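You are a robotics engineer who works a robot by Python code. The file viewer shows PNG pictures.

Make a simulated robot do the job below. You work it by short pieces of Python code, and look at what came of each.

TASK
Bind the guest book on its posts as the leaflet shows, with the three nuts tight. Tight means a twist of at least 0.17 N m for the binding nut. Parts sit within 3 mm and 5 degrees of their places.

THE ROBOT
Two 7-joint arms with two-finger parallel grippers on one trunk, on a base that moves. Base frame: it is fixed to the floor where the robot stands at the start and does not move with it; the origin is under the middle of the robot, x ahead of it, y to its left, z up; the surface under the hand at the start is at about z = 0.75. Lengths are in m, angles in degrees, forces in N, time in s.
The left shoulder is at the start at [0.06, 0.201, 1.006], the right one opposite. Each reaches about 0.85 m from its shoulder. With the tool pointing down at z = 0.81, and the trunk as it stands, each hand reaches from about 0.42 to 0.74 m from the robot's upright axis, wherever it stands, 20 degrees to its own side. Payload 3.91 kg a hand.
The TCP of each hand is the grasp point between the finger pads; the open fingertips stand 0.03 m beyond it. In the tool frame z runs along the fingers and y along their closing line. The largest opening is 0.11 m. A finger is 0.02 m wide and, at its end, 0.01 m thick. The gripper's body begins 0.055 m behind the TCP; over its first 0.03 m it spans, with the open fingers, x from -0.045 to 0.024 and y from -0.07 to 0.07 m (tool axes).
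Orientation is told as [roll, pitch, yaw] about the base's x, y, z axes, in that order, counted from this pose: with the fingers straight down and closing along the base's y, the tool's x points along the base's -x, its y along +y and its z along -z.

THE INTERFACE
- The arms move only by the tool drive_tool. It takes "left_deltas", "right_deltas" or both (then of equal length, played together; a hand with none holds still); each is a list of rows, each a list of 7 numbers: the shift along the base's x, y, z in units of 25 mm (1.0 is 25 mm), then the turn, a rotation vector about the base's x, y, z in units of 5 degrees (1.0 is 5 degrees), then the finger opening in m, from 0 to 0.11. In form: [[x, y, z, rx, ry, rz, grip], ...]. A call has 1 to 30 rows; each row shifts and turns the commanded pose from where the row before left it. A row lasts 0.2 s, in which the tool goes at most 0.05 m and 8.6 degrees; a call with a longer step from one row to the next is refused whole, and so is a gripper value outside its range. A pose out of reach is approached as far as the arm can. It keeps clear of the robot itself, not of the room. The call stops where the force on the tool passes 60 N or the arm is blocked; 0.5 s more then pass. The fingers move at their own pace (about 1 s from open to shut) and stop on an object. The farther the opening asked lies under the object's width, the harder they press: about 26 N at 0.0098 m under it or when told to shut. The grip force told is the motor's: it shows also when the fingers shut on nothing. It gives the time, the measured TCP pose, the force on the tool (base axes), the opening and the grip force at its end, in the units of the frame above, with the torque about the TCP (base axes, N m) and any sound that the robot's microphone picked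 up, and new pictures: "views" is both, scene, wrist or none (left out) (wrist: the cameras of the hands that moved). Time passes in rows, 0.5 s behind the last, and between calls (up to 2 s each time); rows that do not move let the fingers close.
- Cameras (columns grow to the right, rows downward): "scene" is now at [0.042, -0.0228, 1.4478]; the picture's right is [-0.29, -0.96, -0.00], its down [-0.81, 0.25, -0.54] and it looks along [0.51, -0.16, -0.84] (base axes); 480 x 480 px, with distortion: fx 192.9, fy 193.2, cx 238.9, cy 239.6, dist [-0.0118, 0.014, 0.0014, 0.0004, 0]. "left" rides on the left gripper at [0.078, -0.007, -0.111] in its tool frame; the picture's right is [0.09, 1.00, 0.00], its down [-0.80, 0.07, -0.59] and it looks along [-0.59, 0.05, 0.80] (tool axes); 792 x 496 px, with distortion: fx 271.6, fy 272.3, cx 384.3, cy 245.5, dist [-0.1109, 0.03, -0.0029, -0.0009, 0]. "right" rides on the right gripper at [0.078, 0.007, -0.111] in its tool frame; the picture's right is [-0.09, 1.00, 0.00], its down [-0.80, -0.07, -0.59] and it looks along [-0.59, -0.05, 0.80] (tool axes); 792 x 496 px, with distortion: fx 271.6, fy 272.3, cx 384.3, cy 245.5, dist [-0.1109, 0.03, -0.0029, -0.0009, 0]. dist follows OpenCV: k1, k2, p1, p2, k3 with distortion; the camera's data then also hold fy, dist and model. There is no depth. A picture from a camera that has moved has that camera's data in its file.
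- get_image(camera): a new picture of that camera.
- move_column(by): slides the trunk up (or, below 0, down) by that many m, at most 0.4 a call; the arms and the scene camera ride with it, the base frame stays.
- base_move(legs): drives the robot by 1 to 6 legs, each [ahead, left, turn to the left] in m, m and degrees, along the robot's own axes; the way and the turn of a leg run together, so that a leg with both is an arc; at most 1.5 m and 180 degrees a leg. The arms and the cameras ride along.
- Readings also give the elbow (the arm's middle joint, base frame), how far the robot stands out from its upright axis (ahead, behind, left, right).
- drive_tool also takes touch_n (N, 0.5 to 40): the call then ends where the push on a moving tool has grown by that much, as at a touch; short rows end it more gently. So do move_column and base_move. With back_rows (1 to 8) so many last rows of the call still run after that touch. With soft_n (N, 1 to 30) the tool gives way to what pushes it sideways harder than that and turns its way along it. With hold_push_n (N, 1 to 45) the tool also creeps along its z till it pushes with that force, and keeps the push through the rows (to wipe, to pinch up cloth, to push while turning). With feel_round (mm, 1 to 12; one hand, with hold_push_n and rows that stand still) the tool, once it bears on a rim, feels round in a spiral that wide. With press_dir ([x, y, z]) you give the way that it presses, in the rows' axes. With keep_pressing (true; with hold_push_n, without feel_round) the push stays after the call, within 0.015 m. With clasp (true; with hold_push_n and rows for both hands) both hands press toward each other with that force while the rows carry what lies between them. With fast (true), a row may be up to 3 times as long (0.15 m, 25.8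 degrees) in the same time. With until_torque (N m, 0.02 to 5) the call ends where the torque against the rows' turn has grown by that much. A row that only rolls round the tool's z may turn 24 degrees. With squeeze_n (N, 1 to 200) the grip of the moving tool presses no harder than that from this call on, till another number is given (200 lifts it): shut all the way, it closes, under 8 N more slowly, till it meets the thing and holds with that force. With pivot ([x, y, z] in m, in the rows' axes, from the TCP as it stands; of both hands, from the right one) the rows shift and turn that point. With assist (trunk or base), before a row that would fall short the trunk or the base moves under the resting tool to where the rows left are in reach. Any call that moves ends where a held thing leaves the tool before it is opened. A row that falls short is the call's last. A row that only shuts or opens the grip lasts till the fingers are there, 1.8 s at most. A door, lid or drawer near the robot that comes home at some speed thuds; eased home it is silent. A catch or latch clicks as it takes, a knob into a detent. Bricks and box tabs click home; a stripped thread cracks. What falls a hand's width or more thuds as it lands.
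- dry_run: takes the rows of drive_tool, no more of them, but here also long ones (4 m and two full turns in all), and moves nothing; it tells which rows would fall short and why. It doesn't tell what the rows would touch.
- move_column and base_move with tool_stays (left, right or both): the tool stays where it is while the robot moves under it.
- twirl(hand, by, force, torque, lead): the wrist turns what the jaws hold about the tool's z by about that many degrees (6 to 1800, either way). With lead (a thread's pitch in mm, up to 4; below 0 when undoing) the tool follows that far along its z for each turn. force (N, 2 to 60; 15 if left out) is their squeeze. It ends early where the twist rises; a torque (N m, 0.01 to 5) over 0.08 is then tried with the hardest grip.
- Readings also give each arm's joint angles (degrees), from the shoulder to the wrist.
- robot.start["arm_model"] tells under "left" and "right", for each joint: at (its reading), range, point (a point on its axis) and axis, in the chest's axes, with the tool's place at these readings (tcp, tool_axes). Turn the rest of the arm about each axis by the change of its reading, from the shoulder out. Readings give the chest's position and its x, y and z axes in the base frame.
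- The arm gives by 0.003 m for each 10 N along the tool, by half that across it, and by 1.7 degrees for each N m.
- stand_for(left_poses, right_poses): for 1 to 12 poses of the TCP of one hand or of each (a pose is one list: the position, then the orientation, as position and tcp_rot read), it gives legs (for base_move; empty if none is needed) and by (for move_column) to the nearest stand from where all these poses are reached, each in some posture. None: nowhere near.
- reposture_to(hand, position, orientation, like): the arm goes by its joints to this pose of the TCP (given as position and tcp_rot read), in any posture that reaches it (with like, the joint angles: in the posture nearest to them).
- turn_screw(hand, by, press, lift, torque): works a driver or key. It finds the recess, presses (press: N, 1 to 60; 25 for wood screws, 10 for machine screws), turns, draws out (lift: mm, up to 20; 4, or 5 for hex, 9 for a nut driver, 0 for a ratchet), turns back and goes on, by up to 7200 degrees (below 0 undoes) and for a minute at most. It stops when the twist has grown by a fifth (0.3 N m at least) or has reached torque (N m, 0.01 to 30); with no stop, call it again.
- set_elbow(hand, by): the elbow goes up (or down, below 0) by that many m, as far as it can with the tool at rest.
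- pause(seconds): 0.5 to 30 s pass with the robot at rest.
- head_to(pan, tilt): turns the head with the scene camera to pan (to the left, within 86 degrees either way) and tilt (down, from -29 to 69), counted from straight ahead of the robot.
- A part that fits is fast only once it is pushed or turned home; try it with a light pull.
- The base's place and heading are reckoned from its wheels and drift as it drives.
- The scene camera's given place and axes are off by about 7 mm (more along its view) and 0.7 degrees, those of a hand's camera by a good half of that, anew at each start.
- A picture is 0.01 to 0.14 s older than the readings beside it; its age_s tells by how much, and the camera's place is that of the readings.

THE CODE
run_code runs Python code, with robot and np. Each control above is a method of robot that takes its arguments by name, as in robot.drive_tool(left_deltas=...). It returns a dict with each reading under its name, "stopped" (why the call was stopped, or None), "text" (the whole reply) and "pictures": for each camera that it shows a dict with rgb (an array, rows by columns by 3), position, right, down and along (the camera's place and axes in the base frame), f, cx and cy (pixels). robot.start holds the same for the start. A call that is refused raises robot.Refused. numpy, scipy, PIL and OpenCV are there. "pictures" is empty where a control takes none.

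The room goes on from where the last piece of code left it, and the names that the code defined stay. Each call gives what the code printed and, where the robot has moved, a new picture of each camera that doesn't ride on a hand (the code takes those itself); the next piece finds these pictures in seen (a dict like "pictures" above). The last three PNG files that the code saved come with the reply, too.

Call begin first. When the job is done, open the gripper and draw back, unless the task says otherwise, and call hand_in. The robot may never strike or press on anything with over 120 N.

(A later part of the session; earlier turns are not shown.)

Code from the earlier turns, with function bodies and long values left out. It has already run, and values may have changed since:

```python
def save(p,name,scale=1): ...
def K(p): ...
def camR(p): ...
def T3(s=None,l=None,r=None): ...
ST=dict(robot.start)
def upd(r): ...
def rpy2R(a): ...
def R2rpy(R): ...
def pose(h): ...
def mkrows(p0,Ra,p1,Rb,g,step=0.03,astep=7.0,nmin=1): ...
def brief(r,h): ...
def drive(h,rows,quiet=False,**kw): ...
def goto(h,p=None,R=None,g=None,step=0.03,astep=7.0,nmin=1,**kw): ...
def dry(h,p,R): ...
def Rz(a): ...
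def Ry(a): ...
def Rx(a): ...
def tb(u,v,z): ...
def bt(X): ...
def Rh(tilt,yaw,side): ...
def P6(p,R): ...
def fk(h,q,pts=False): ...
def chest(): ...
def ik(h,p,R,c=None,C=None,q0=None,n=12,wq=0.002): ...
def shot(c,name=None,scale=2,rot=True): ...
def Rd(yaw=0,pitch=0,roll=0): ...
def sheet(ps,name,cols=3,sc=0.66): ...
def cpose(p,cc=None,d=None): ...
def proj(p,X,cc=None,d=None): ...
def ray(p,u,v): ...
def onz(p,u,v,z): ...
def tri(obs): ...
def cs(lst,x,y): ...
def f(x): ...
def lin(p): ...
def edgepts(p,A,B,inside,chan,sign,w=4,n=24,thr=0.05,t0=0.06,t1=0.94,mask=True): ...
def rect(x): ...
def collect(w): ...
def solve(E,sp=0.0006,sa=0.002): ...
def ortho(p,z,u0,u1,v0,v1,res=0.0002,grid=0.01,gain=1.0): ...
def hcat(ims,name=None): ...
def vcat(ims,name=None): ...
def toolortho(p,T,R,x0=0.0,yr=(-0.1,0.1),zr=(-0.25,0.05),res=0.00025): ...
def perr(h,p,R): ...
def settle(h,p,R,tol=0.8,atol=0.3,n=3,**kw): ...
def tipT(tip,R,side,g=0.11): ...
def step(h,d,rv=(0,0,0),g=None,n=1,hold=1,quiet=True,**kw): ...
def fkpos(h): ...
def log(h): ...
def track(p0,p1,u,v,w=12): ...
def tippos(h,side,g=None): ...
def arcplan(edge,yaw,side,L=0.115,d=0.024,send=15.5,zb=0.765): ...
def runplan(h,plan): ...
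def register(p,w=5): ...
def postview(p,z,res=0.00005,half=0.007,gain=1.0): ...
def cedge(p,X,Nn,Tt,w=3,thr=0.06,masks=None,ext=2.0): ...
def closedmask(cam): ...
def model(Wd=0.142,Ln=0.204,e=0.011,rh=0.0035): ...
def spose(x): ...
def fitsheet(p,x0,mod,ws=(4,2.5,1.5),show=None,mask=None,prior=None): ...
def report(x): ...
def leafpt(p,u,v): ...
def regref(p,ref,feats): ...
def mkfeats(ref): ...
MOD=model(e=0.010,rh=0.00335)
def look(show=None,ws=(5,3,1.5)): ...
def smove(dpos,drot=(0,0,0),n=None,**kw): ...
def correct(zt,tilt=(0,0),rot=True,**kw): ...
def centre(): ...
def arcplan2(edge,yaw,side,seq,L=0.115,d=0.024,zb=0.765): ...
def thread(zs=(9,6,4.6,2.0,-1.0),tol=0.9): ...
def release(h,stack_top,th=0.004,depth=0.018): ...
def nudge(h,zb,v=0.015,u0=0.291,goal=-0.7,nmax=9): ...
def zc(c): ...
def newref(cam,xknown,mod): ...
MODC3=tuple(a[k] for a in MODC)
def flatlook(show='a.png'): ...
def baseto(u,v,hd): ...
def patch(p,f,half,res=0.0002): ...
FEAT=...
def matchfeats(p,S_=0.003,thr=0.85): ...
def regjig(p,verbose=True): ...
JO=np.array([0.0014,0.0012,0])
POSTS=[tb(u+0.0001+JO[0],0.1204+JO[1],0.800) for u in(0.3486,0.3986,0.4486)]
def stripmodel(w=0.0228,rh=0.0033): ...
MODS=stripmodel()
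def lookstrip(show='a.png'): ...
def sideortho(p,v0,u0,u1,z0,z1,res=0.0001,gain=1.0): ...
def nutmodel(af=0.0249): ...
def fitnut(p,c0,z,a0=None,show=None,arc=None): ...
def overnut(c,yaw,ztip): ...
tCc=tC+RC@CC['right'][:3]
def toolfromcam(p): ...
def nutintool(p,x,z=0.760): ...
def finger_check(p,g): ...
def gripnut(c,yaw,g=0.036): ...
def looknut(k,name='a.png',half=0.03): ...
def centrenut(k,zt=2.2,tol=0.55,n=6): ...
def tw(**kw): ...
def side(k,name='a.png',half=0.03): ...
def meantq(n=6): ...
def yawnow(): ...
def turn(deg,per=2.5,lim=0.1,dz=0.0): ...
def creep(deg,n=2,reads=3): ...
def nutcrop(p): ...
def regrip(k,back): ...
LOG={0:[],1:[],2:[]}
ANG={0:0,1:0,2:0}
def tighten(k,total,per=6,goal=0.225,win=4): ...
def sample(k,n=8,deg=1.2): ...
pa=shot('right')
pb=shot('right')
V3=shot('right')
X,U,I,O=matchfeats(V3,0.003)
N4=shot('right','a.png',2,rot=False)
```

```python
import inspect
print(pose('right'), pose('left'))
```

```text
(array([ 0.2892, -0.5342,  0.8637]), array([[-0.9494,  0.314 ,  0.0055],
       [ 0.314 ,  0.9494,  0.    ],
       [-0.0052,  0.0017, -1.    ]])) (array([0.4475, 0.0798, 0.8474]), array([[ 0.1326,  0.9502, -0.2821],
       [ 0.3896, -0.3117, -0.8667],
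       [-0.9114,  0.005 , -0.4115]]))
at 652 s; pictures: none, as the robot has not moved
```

```python
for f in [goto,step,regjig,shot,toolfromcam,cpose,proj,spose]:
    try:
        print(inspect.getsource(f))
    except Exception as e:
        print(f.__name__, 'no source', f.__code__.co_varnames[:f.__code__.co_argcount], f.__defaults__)
print(np.array(FEAT).round(4)); print(JO); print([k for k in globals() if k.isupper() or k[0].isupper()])
```

```text
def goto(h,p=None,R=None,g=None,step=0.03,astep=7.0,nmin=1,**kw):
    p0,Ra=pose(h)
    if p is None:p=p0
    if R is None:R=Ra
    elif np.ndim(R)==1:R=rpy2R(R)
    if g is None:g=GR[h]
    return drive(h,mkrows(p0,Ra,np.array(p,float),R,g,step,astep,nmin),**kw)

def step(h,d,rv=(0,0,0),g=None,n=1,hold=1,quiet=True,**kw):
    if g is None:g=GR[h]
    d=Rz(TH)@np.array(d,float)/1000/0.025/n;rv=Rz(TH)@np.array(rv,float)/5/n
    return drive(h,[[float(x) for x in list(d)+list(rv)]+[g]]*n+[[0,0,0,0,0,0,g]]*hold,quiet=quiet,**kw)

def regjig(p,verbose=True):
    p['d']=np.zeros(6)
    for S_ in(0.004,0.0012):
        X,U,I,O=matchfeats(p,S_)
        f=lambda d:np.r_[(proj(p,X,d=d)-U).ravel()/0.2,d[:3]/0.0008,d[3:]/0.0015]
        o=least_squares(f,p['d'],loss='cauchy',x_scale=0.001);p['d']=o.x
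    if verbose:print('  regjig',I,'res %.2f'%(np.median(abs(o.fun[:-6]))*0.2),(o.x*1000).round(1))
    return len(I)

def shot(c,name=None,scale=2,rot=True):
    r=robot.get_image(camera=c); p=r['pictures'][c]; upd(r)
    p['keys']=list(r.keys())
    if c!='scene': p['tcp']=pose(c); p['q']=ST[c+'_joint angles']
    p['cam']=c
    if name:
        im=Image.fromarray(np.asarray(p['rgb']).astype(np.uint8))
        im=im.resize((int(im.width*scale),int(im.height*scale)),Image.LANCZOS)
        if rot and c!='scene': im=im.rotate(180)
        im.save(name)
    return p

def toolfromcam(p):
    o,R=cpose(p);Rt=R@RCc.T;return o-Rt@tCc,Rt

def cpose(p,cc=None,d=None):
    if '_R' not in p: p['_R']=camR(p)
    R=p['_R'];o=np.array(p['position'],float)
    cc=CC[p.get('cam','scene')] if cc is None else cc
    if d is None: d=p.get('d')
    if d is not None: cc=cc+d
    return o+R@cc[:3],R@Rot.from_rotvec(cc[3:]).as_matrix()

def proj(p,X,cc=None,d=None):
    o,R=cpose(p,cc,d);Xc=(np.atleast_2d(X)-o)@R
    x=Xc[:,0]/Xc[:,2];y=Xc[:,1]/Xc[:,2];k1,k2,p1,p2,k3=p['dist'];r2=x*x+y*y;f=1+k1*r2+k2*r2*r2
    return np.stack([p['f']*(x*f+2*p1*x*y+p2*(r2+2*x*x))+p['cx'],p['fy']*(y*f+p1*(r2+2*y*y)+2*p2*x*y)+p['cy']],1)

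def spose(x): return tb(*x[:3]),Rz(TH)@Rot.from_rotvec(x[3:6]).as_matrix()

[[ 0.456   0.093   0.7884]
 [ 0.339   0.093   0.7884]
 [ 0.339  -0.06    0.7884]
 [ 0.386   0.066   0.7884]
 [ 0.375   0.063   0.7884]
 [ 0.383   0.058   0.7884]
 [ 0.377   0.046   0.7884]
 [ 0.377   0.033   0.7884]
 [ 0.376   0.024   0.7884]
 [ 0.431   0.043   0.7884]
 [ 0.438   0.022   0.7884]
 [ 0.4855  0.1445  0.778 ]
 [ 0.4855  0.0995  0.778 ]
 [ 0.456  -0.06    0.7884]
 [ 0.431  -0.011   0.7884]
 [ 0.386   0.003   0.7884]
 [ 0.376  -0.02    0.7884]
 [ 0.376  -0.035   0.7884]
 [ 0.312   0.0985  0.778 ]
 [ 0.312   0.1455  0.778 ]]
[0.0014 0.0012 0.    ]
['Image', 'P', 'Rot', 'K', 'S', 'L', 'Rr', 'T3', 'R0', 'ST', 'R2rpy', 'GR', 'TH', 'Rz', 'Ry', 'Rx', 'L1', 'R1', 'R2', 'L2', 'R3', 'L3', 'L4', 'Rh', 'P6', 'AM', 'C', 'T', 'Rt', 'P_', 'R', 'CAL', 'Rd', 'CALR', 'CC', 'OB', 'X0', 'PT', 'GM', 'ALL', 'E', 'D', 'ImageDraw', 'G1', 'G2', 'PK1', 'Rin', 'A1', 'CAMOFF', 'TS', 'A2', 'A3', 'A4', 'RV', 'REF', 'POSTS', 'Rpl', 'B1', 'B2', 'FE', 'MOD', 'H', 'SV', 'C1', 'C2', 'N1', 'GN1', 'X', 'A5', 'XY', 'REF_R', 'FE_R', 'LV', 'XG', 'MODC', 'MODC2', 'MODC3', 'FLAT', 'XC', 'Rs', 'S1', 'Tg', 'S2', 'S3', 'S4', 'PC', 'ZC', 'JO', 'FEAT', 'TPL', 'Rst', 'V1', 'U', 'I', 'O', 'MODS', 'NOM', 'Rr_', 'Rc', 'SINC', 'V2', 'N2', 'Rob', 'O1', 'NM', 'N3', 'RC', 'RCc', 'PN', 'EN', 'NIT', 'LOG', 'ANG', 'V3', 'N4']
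at 652 s; pictures: none, as the robot has not moved
```

```python
goto('right',tb(0.44,-0.30,0.90),Rd(0),g=0.11,quiet=True)
goto('right',tb(0.42,0.02,0.89),Rd(0),g=0.11)
W1=shot('right','b.png',scale=1.5)
n=regjig(W1)
X,U,I,O=matchfeats(W1,0.004,thr=0.7)
for i,o in zip(I,O):print(i,FEAT[i],(o*1000).round(1))
ortho(W1,0.7884,0.29,0.51,-0.11,0.17,res=0.0002).save('a.png')
```

```text
right t 656.6 p [0.4044, -0.1132, 0.8931] rot [-0.1, 0.2, -18.4] F [0.1, -0.2, 0.3] T [0.01, 0.0, 0.01] gap 0.1101 gf 0.1 stopped: None
   >> right joints allow a turn about the tool's z of: [170.0, -240.0]
  regjig [0, 1, 2, 3, 4, 5, 6, 7, 8, 9, 10, 13, 14, 15, 16, 17] res 0.04 [-3.4  2.7  1.7 -0.8  9.  -1.8]
0 (0.456, 0.093, 0.7884) [ 0. -0.  0.]
1 (0.339, 0.093, 0.7884) [0. 0. 0.]
2 (0.339, -0.06, 0.7884) [ 0.1 -0.2  0. ]
3 (0.386, 0.066, 0.7884) [-0.   0.1  0. ]
4 (0.375, 0.063, 0.7884) [0.1 0.  0. ]
5 (0.383, 0.058, 0.7884) [0. 0. 0.]
6 (0.377, 0.046, 0.7884) [-0.  0.  0.]
7 (0.377, 0.033, 0.7884) [-0.  0.  0.]
8 (0.376, 0.024, 0.7884) [ 0. -0.  0.]
9 (0.431, 0.043, 0.7884) [-0.  -0.1  0. ]
10 (0.438, 0.022, 0.7884) [-0.1 -0.2  0. ]
11 (0.4855, 0.1445, 0.778) [-2.4 -1.5  0. ]
12 (0.4855, 0.0995, 0.778) [ 1.3 -2.4  0. ]
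13 (0.456, -0.06, 0.7884) [0. 0. 0.]
14 (0.431, -0.011, 0.7884) [-0.1 -0.   0. ]
15 (0.386, 0.003, 0.7884) [ 0.1 -0.   0. ]
16 (0.376, -0.02, 0.7884) [-0.1  0.   0. ]
17 (0.376, -0.035, 0.7884) [-0.1  0.1  0. ]
at 657 s; pictures: scene, b.png, a.png
```

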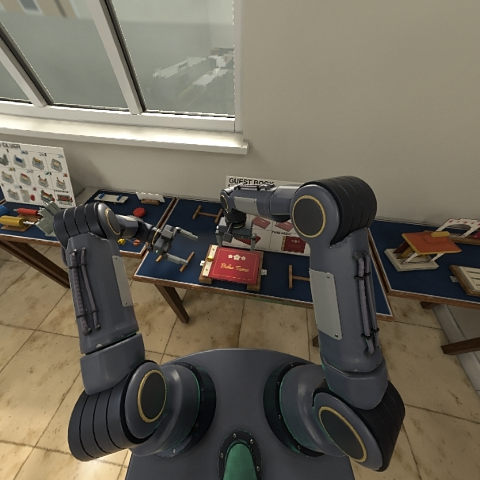

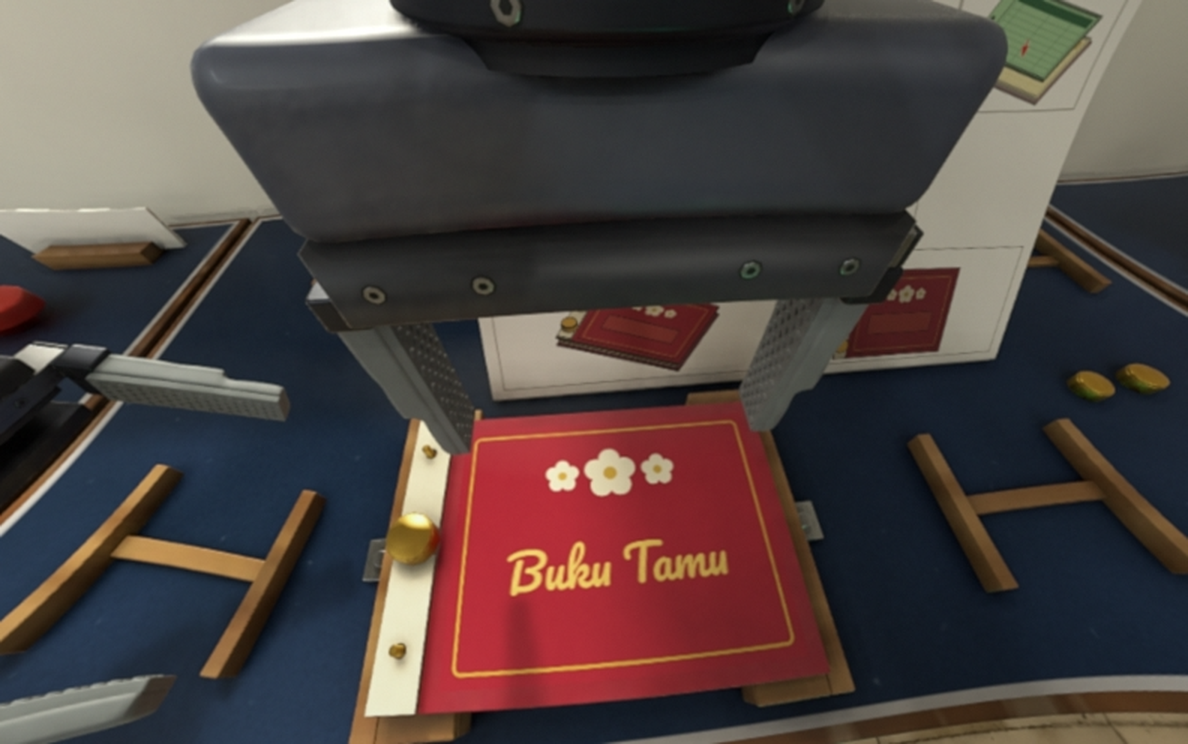

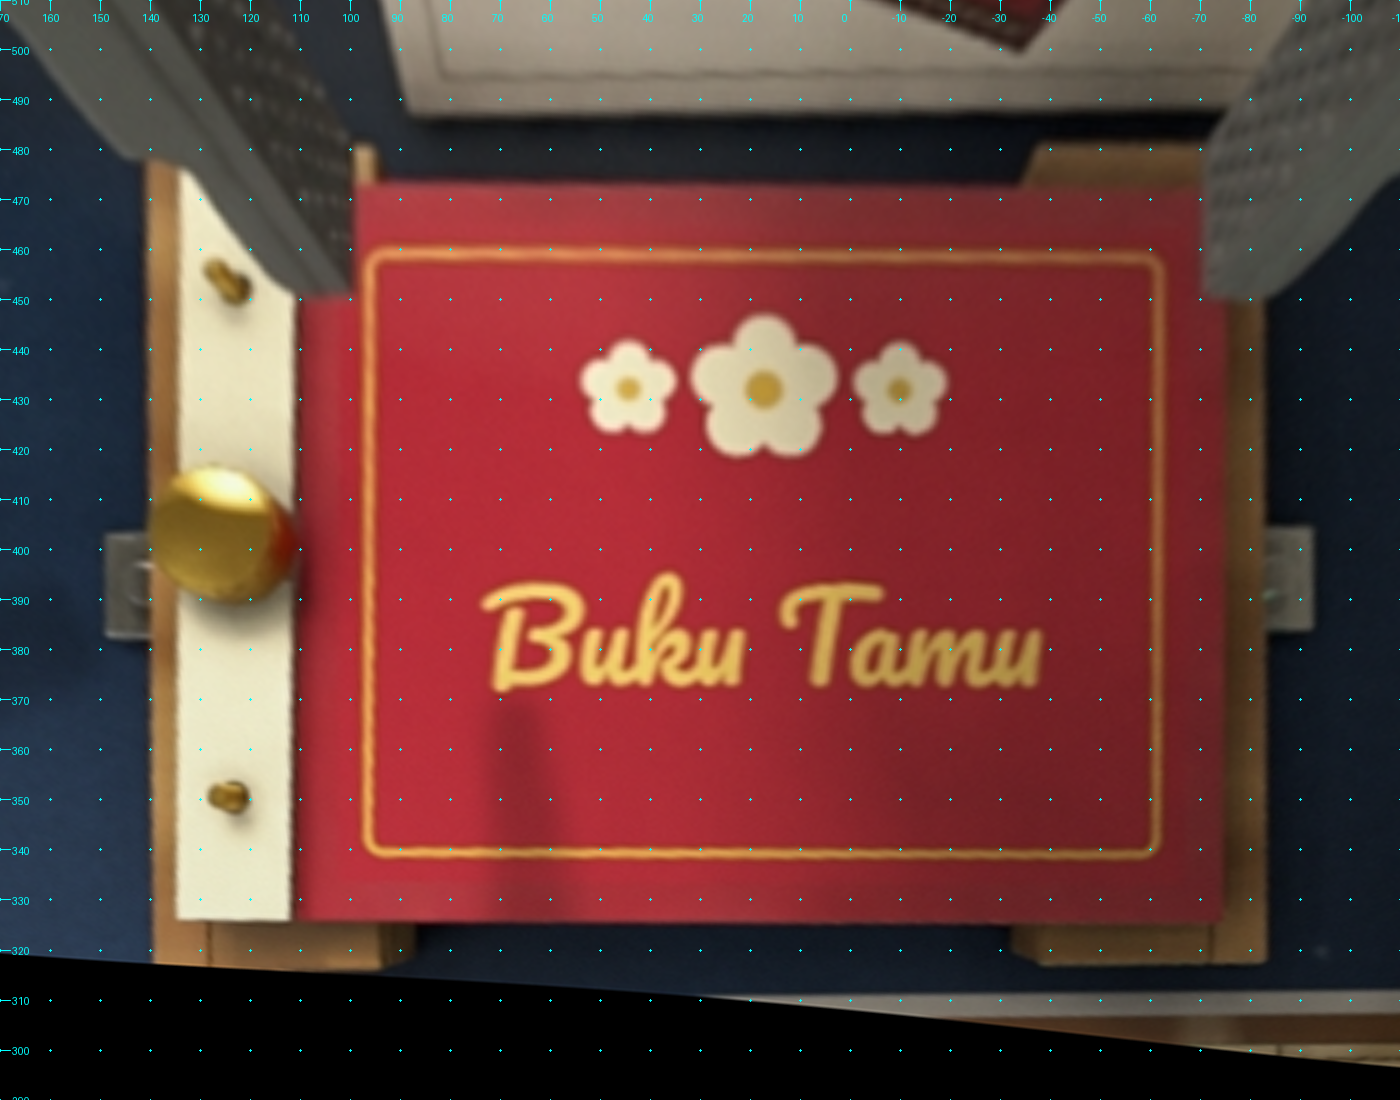

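```python
goto('right',tb(0.405,0.025,0.89),Rd(0),g=0.0,quiet=True)
step('right',(0,0,0),g=0.0,hold=3)
W2=shot('right','b.png',scale=1.5)
n=regjig(W2)
X,U,I,O=matchfeats(W2,0.004,thr=0.7)
for i,o in zip(I,O):print(i,FEAT[i],(o*1000).round(1))
ortho(W2,0.778,0.29,0.51,-0.11,0.17,res=0.0002).save('a.png')
ortho(W2,0.7884,0.29,0.51,-0.11,0.17,res=0.0002).save('c.png')
```

```text
regjig [0, 1, 2, 3, 4, 5, 6, 7, 8, 9, 13, 14, 15, 16, 17] res 0.06 [-4.   0.3  0.3 -0.7  9.2 -1. ]
0 (0.456, 0.093, 0.7884) [-0.  0.  0.]
1 (0.339, 0.093, 0.7884) [ 0.  -0.1  0. ]
2 (0.339, -0.06, 0.7884) [ 0.  -0.2  0. ]
3 (0.386, 0.066, 0.7884) [0.1 0.1 0. ]
4 (0.375, 0.063, 0.7884) [0.1 0.1 0. ]
5 (0.383, 0.058, 0.7884) [0. 0. 0.]
6 (0.377, 0.046, 0.7884) [-0.  0.  0.]
7 (0.377, 0.033, 0.7884) [-0. -0.  0.]
8 (0.376, 0.024, 0.7884) [-0.1  0.   0. ]
9 (0.431, 0.043, 0.7884) [-0.1 -0.1  0. ]
11 (0.4855, 0.1445, 0.778) [ 1.1 -1.1  0. ]
12 (0.4855, 0.0995, 0.778) [ 0.9 -1.6  0. ]
13 (0.456, -0.06, 0.7884) [-0.  0.  0.]
14 (0.431, -0.011, 0.7884) [-0.1 -0.1  0. ]
15 (0.386, 0.003, 0.7884) [0.1 0.  0. ]
16 (0.376, -0.02, 0.7884) [-0.  0.  0.]
17 (0.376, -0.035, 0.7884) [-0.1  0.   0. ]
18 (0.312, 0.0985, 0.778) [ 1.5 -3.3  0. ]
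at 659 s; pictures: scene, b.png, a.png, c.png
```

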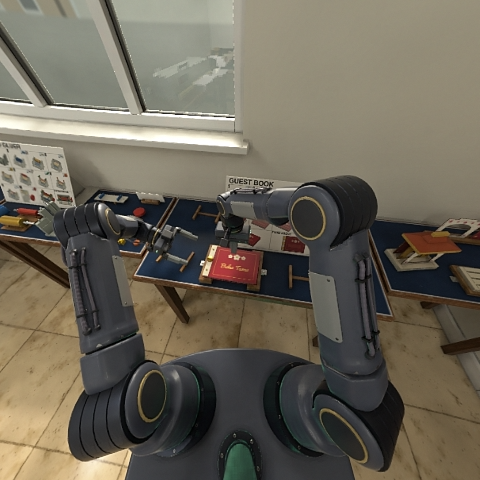

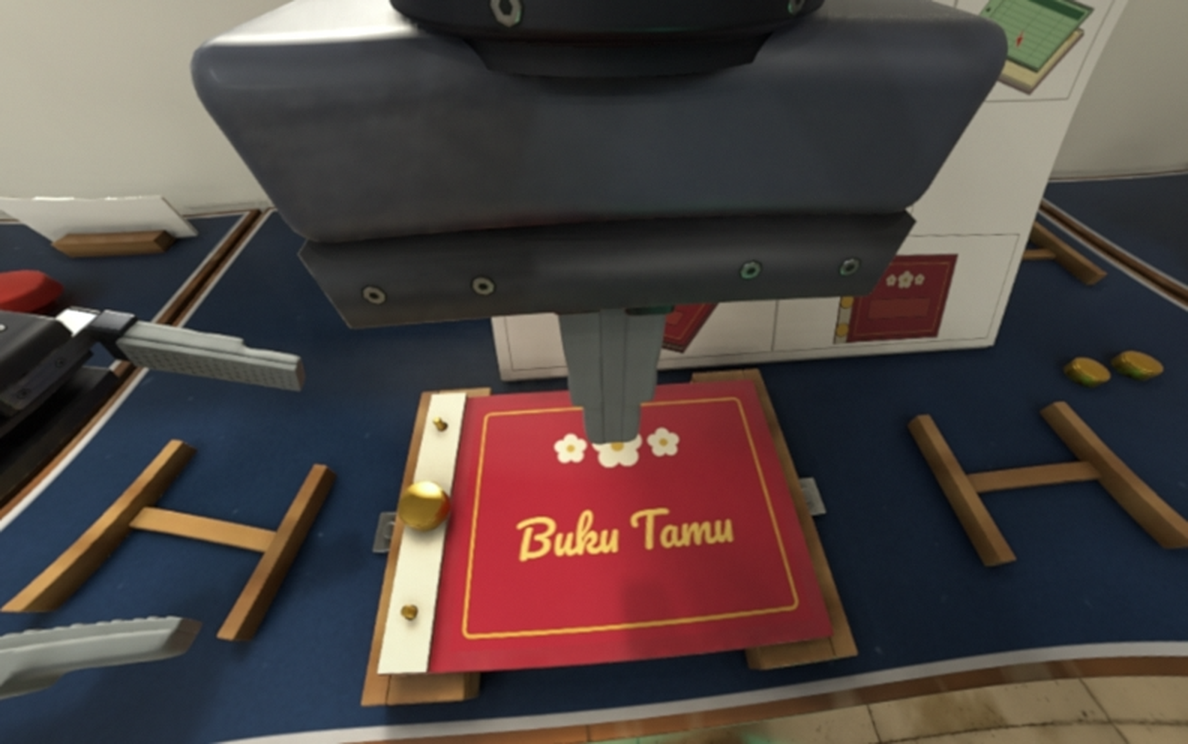

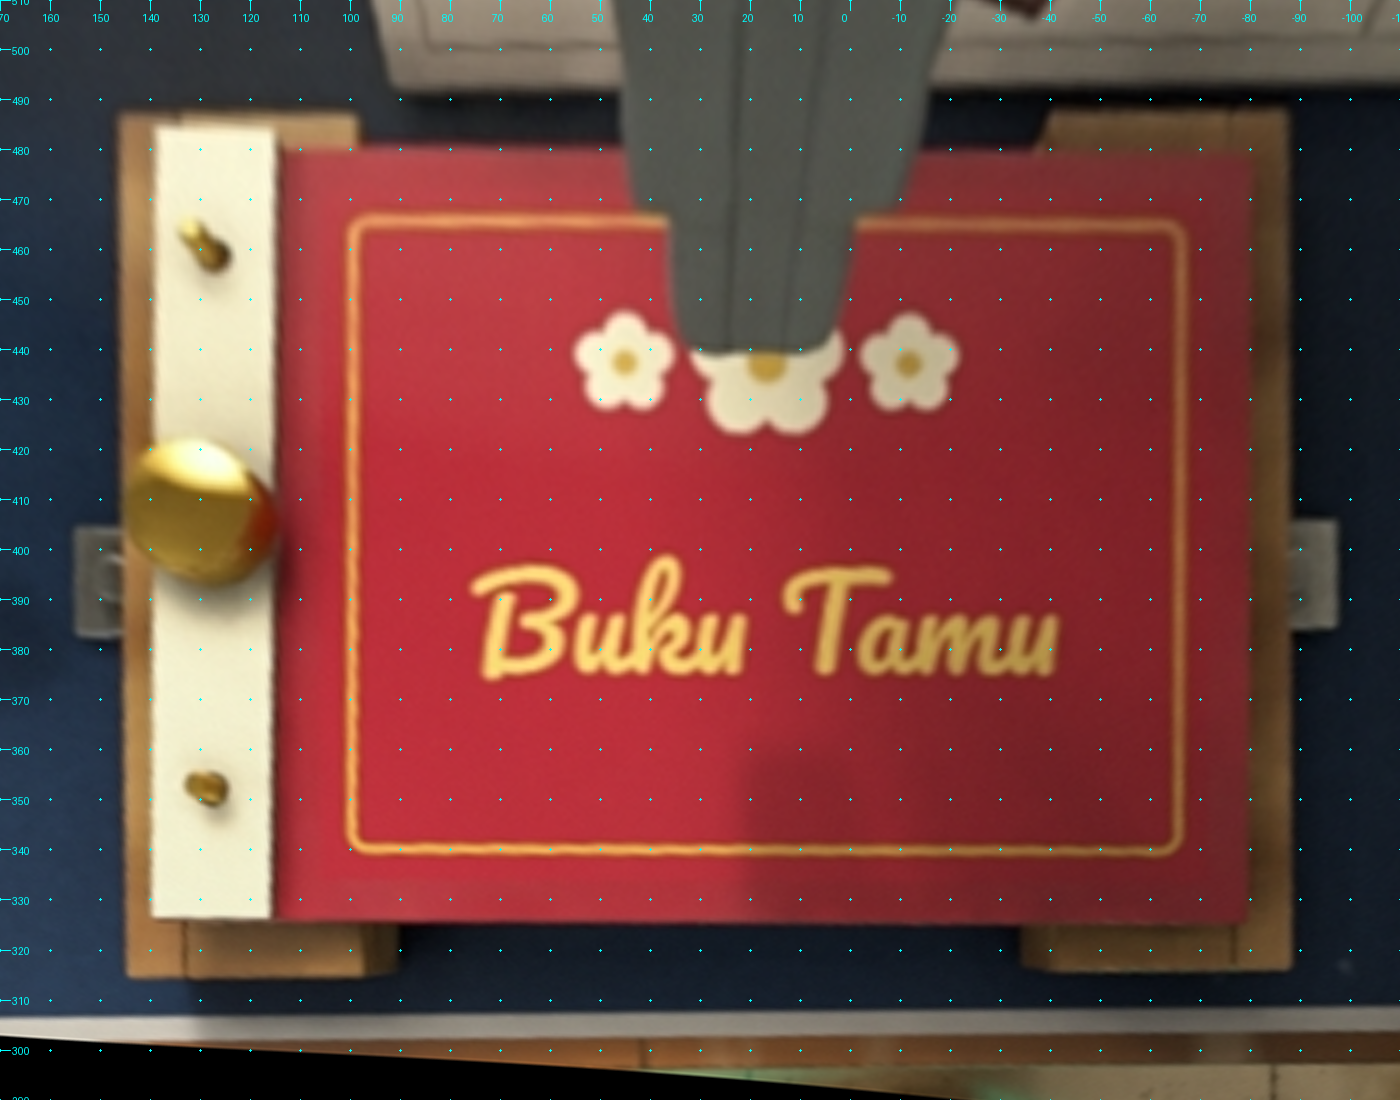

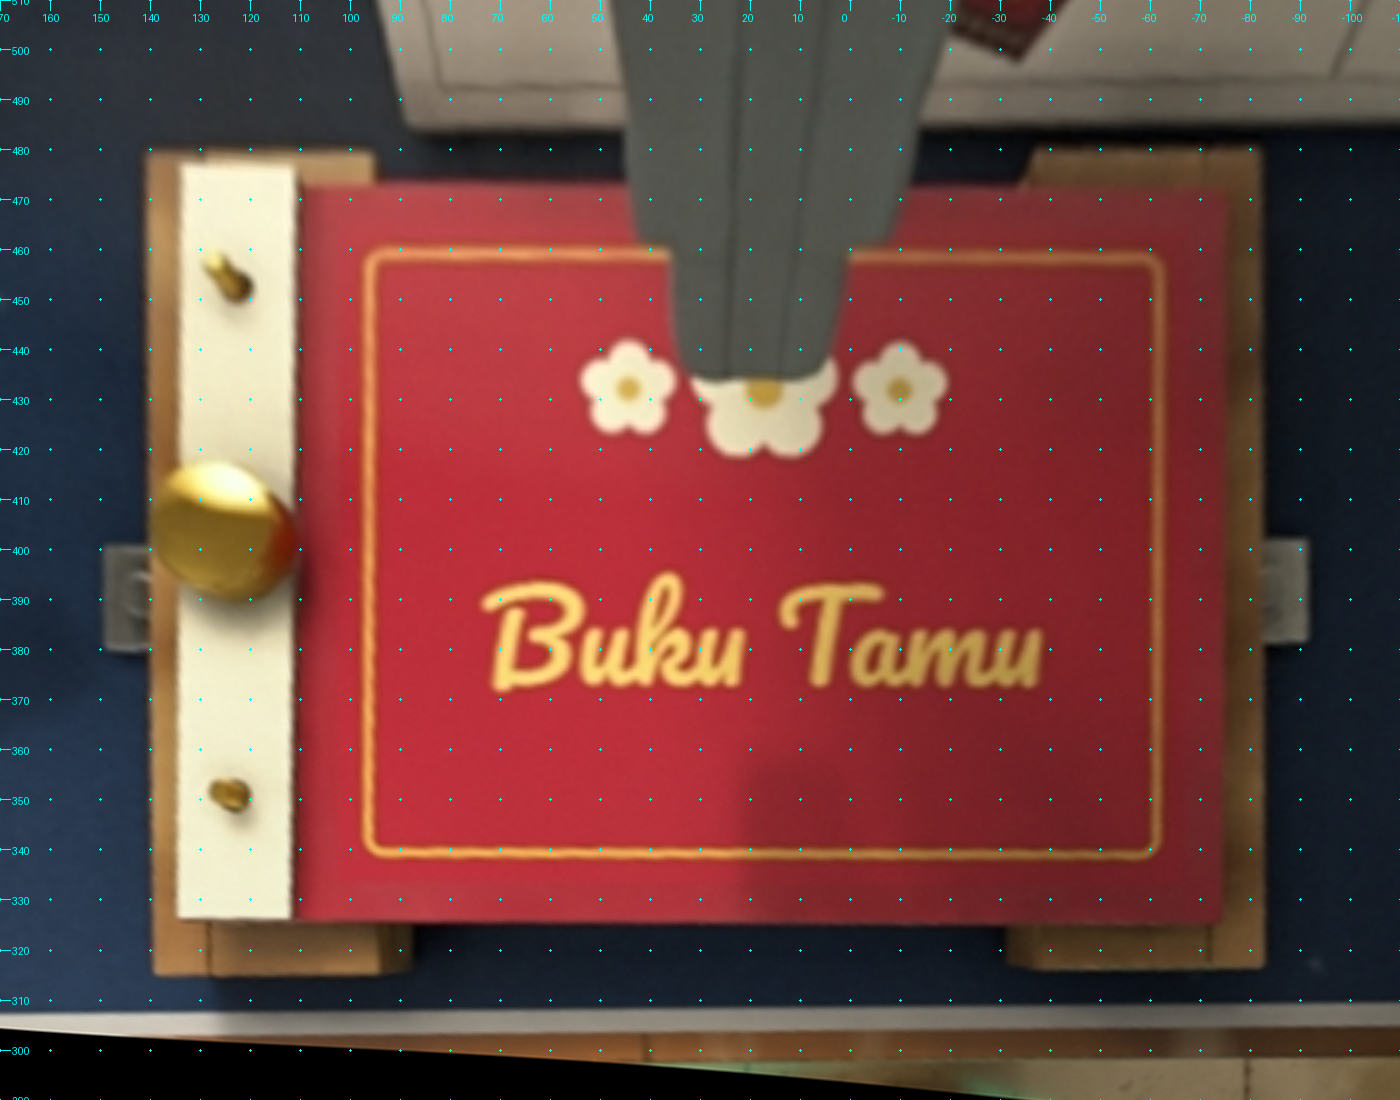

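```python
l=shot('left','a.png',scale=1.5);o,R=cpose(l);print(bt(o),bt(R[:,2]))
print(ST['right_joint angles'])
for pit in(-50,-66):
    Rq=Rd(90,pit);print(pit,bt(Rq[:,2]),bt(Rq@tCc))
```

```text
[0.3947 0.3441 0.8218] [ 0.0564 -0.9759  0.211 ]
[-36.1, 50.9, -11.2, 81.0, -11.1, 58.5, 44.3]
-50 [ 0.      0.766  -0.6428] [-0.0071 -0.14    0.0115]
-66 [ 0.      0.9135 -0.4067] [-0.0071 -0.1377 -0.0276]
at 659 s; pictures: a.png
```

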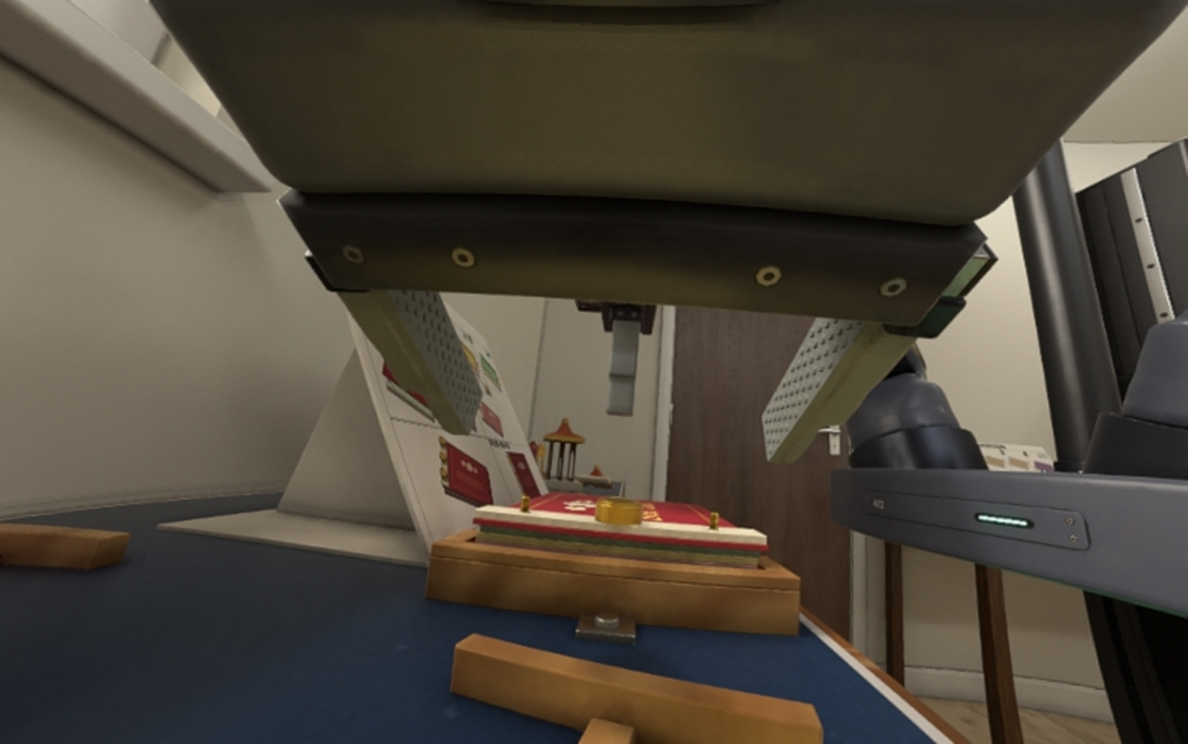

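```python
r=robot.dry_run(right_deltas=mkrows(*pose('right'),tb(0.40,-0.08,0.89),Rd(90,-55),0.0,0.05,8.5));print(r['text'][:600])
```

```text
every row is in reach
at 659 s; pictures: scene
```

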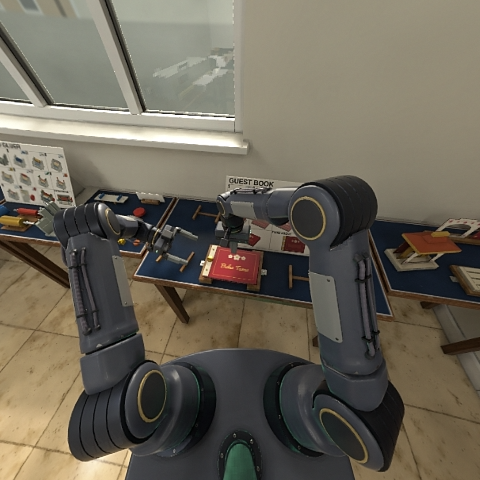

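```python
goto('right',tb(0.40,-0.05,0.89),Rd(90,0),g=0.11,quiet=True)
goto('right',tb(0.40,-0.06,0.885),Rd(90,-55),g=0.11,touch_n=6)
goto('right',tb(0.40,-0.045,0.838),Rd(90,-55),g=0.11,step=0.01,touch_n=4)
W3=shot('right','b.png',scale=1.5);o,R=cpose(W3);print(bt(o),bt(R[:,2]))
sideortho(W3,-0.076,0.305,0.495,0.765,0.80,res=0.00012,gain=1.6).save('a.png')
```

```text
right t 664.7 p [0.3607, -0.1798, 0.8839] rot [0.3, -55.3, 71.9] F [-0.4, -0.2, -0.5] T [-0.02, 0.01, 0.01] gap 0.1093 gf 0.1 stopped: None
   >> right joints allow a turn about the tool's z of: [310.0, -140.0]
right t 667.0 p [0.368, -0.1692, 0.8375] rot [0.3, -54.8, 71.3] F [0.4, -0.6, -0.1] T [0.02, 0.0, 0.03] gap 0.1093 gf 0.0 stopped: None
   >> right joints allow a turn about the tool's z of: [320.0, -130.0]
[ 0.394  -0.1855  0.8372] [0.0516 0.9985 0.0169]
at 667 s; pictures: scene, b.png, a.png
```

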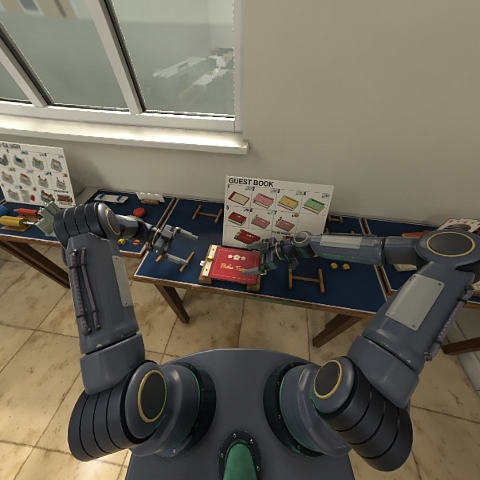

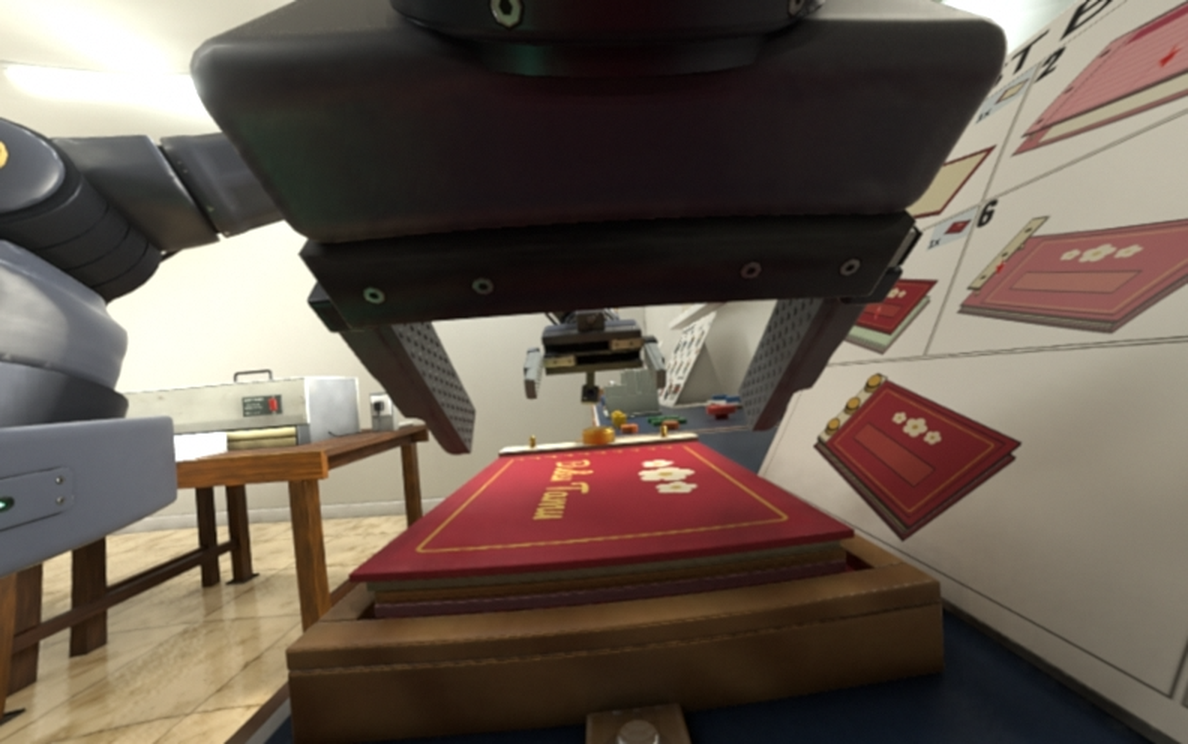

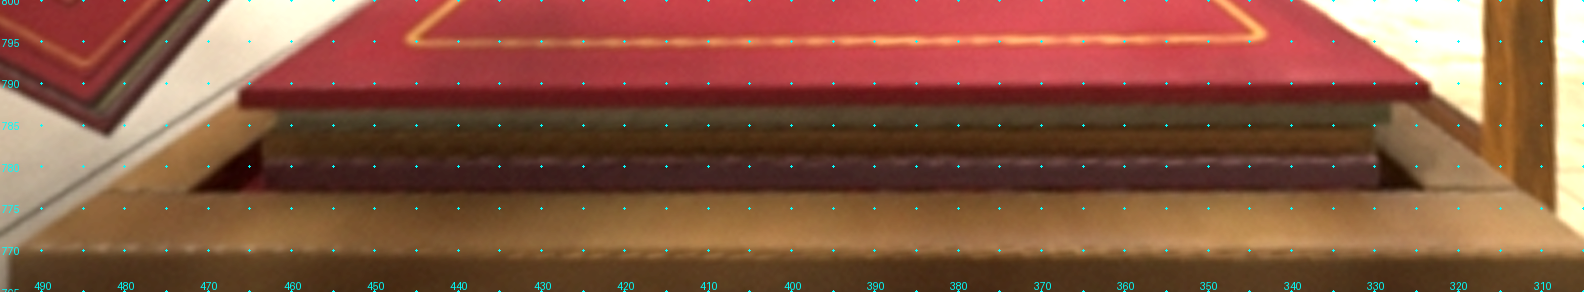

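```python
l=shot('left')
vcat([sideortho(l,0.133,0.305,0.495,0.760,0.805,res=0.00012,gain=1.6),
      hcat([sideortho(W3,-0.0725,0.445,0.495,0.770,0.795,res=0.000064,gain=2.0),sideortho(W3,-0.0725,0.300,0.350,0.770,0.795,res=0.000064,gain=2.0)])],'a.png')
print([ (k,np.round(globals()[k],4)) for k in ['XG','XC','NOM']])
print(MOD[0].min(0),MOD[0].max(0),MODC3[0].min(0),MODC3[0].max(0),MODS[0].min(0),MODS[0].max(0))
```

```text
[('XG', array([ 0.3983,  0.1202,  0.7856, -0.0036,  0.0045, -0.0081, -0.0003,  0.0001, -0.0005])), ('XC', array([ 0.3984,  0.1199,  0.7872,  0.    , -0.    , -0.0031,  0.    ,  0.    , -0.0001])), ('NOM', array([[0, 0, 0, ..., 0, 0, 0],
       [0, 0, 0, ..., 0, 0, 0],
       [0, 0, 0, ..., 0, 0, 0],
       ...,
       [1, 1, 1, ..., 1, 1, 1],
       [1, 1, 1, ..., 1, 1, 1],
       [1, 1, 1, ..., 1, 1, 1]], shape=(496, 792), dtype=uint8))]
[-0.071 -0.189  0.   ] [0.071 0.01  0.   ] [-0.074 -0.192  0.   ] [0.074 0.013 0.   ] [-0.074  -0.0114  0.    ] [0.0533 0.0114 0.    ]
at 667 s; pictures: a.png
```

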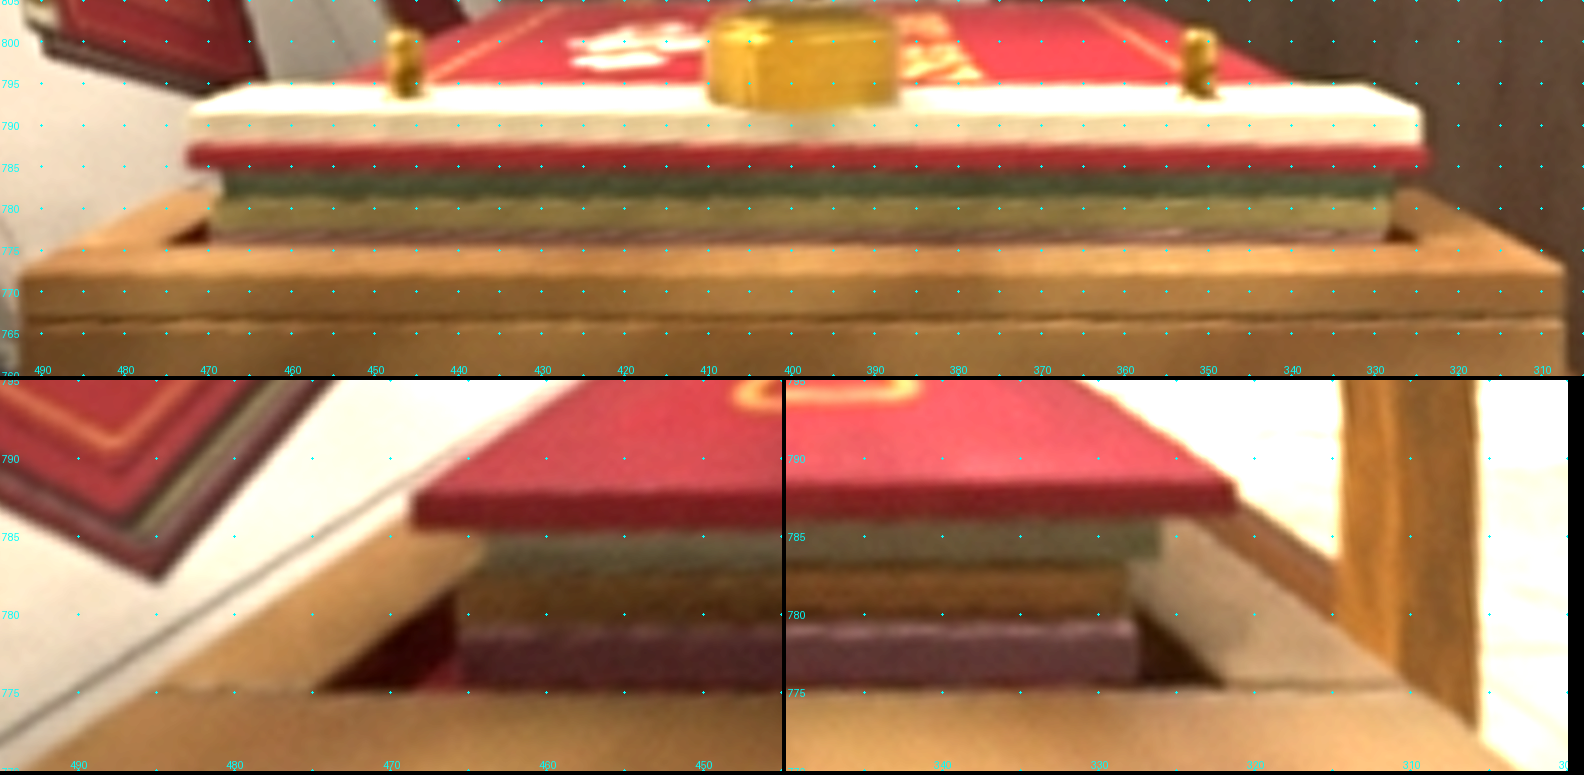

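```python
goto('right',tb(0.39,-0.05,0.87),Rd(90,-55),g=0.11,quiet=True)
goto('right',tb(0.35,-0.025,0.87),Rd(90,0),g=0.0,quiet=True)
r=robot.dry_run(right_deltas=mkrows(*pose('right'),tb(0.303,-0.02,0.811),Rd(90,0),0.0,0.02,8.5));print(r['text'][:600])
goto('right',tb(0.303,-0.02,0.845),Rd(90,0),g=0.0,step=0.015,touch_n=5)
W4=shot('right','b.png',scale=1.5);n=regjig(W4);T,Rt=toolfromcam(W4);print(bt(T),bt(pose('right')[0]))
```

```text
every row is in reach
right t 672.7 p [0.2826, -0.1118, 0.8453] rot [-0.1, -0.4, 72.1] F [0.0, 0.4, 0.0] T [0.0, 0.03, 0.03] gap 0.0 gf 20.7 stopped: None
   >> right joints allow a turn about the tool's z of: [270.0, -170.0]
  regjig [2, 3, 4, 5, 6, 7, 8, 9, 10, 13, 14, 15, 16, 17] res 0.05 [-3.1 -2.8 -1.1 -0.5  0.2 -3.4]
[ 0.3078 -0.0201  0.8452] [ 0.3034 -0.0178  0.8453]
at 673 s; pictures: scene, b.png
```

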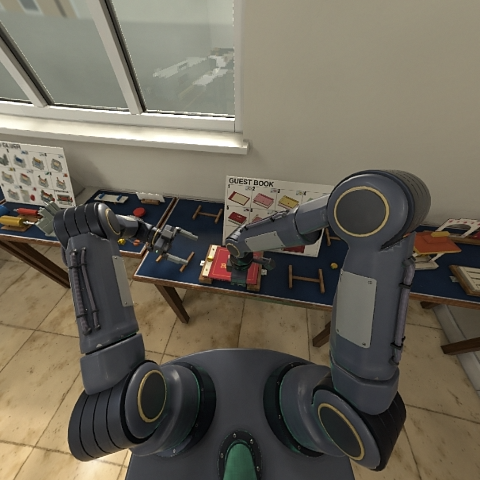

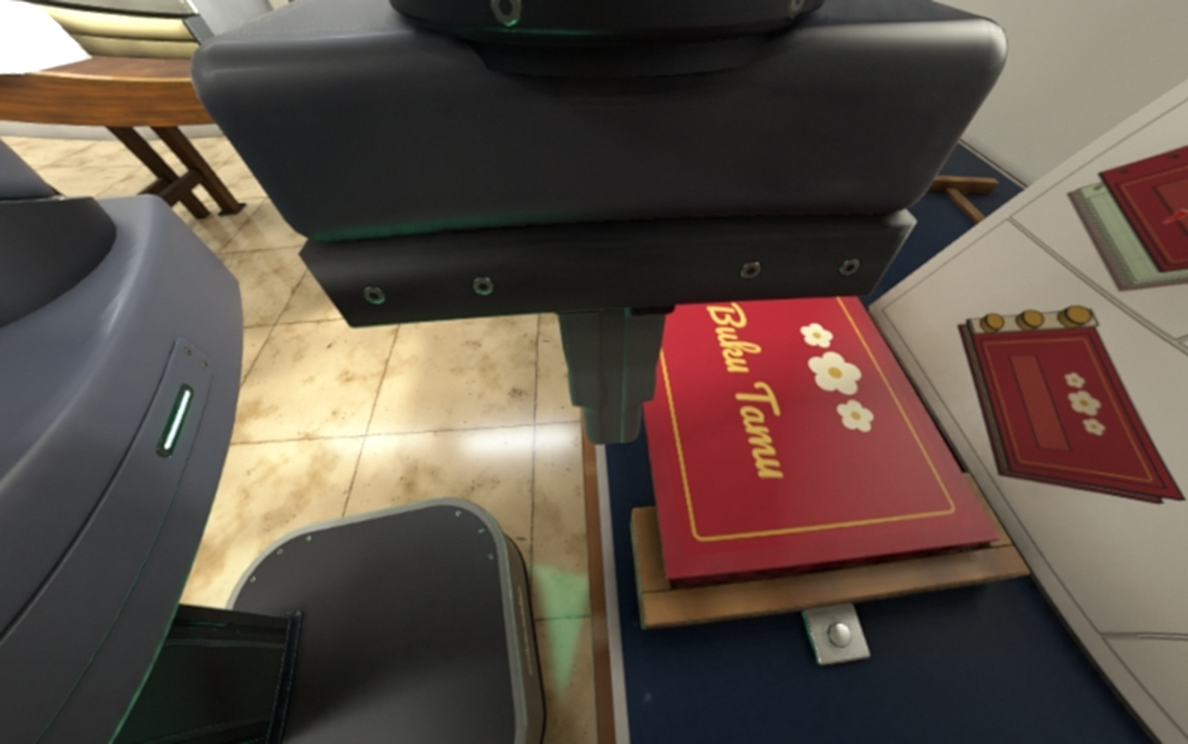

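```python
def jigoff(p,name='a.png'):
    regjig(p,False)
    ims=[]
    for (u0,u1) in[(0.305,0.345),(0.455,0.495)]:
        ims.append(hcat([ortho(p,0.778,u0,u1,-0.10,-0.06,res=0.0001,grid=0.005,gain=1.4),ortho(p,0.7884,u0,u1,-0.10,-0.06,res=0.0001,grid=0.005,gain=1.4)]))
    vcat(ims[::-1],name)
    # jig front / back edges of right block
    out=[]
    for u,sg,vs in[(0.316,-1,np.linspace(-0.083,-0.048,12)),(0.488,1,np.linspace(-0.086,-0.07,8))]:
        X=np.array([tb(u,v,0.778) for v in vs]);N=np.tile(tb(sg,0,0),(len(X),1));Tt=np.tile(tb(0,1,0),(len(X),1))
        E=cedge(p,X,N,Tt,w=5,thr=0.02)
        out.append(np.median([bt(onz(p,e[1],0.778))[0] for e in E])*1000 if E else np.nan)
    print('jig front/back edge u in the cover frame',np.round(out,2),'mid',np.mean(out).round(2));return out
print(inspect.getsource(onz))
goto('right',tb(0.303,-0.02,0.812),Rd(90,0),g=0.0,step=0.006,touch_n=3)
W5=shot('right','b.png',scale=1.5);jigoff(W5);T,Rt=toolfromcam(W5);print(bt(T),bt(pose('right')[0]))
```

```text
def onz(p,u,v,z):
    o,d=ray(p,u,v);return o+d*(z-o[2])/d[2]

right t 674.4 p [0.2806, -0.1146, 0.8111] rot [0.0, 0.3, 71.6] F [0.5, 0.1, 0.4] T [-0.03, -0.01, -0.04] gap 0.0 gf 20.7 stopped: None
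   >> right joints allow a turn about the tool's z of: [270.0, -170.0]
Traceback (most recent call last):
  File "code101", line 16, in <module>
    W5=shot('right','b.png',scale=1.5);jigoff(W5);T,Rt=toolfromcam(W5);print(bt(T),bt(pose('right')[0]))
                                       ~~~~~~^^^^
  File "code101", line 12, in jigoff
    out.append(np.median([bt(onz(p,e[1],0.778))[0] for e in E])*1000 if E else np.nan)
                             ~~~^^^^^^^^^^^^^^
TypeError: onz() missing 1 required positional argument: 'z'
at 674 s; pictures: scene, b.png, a.png
```

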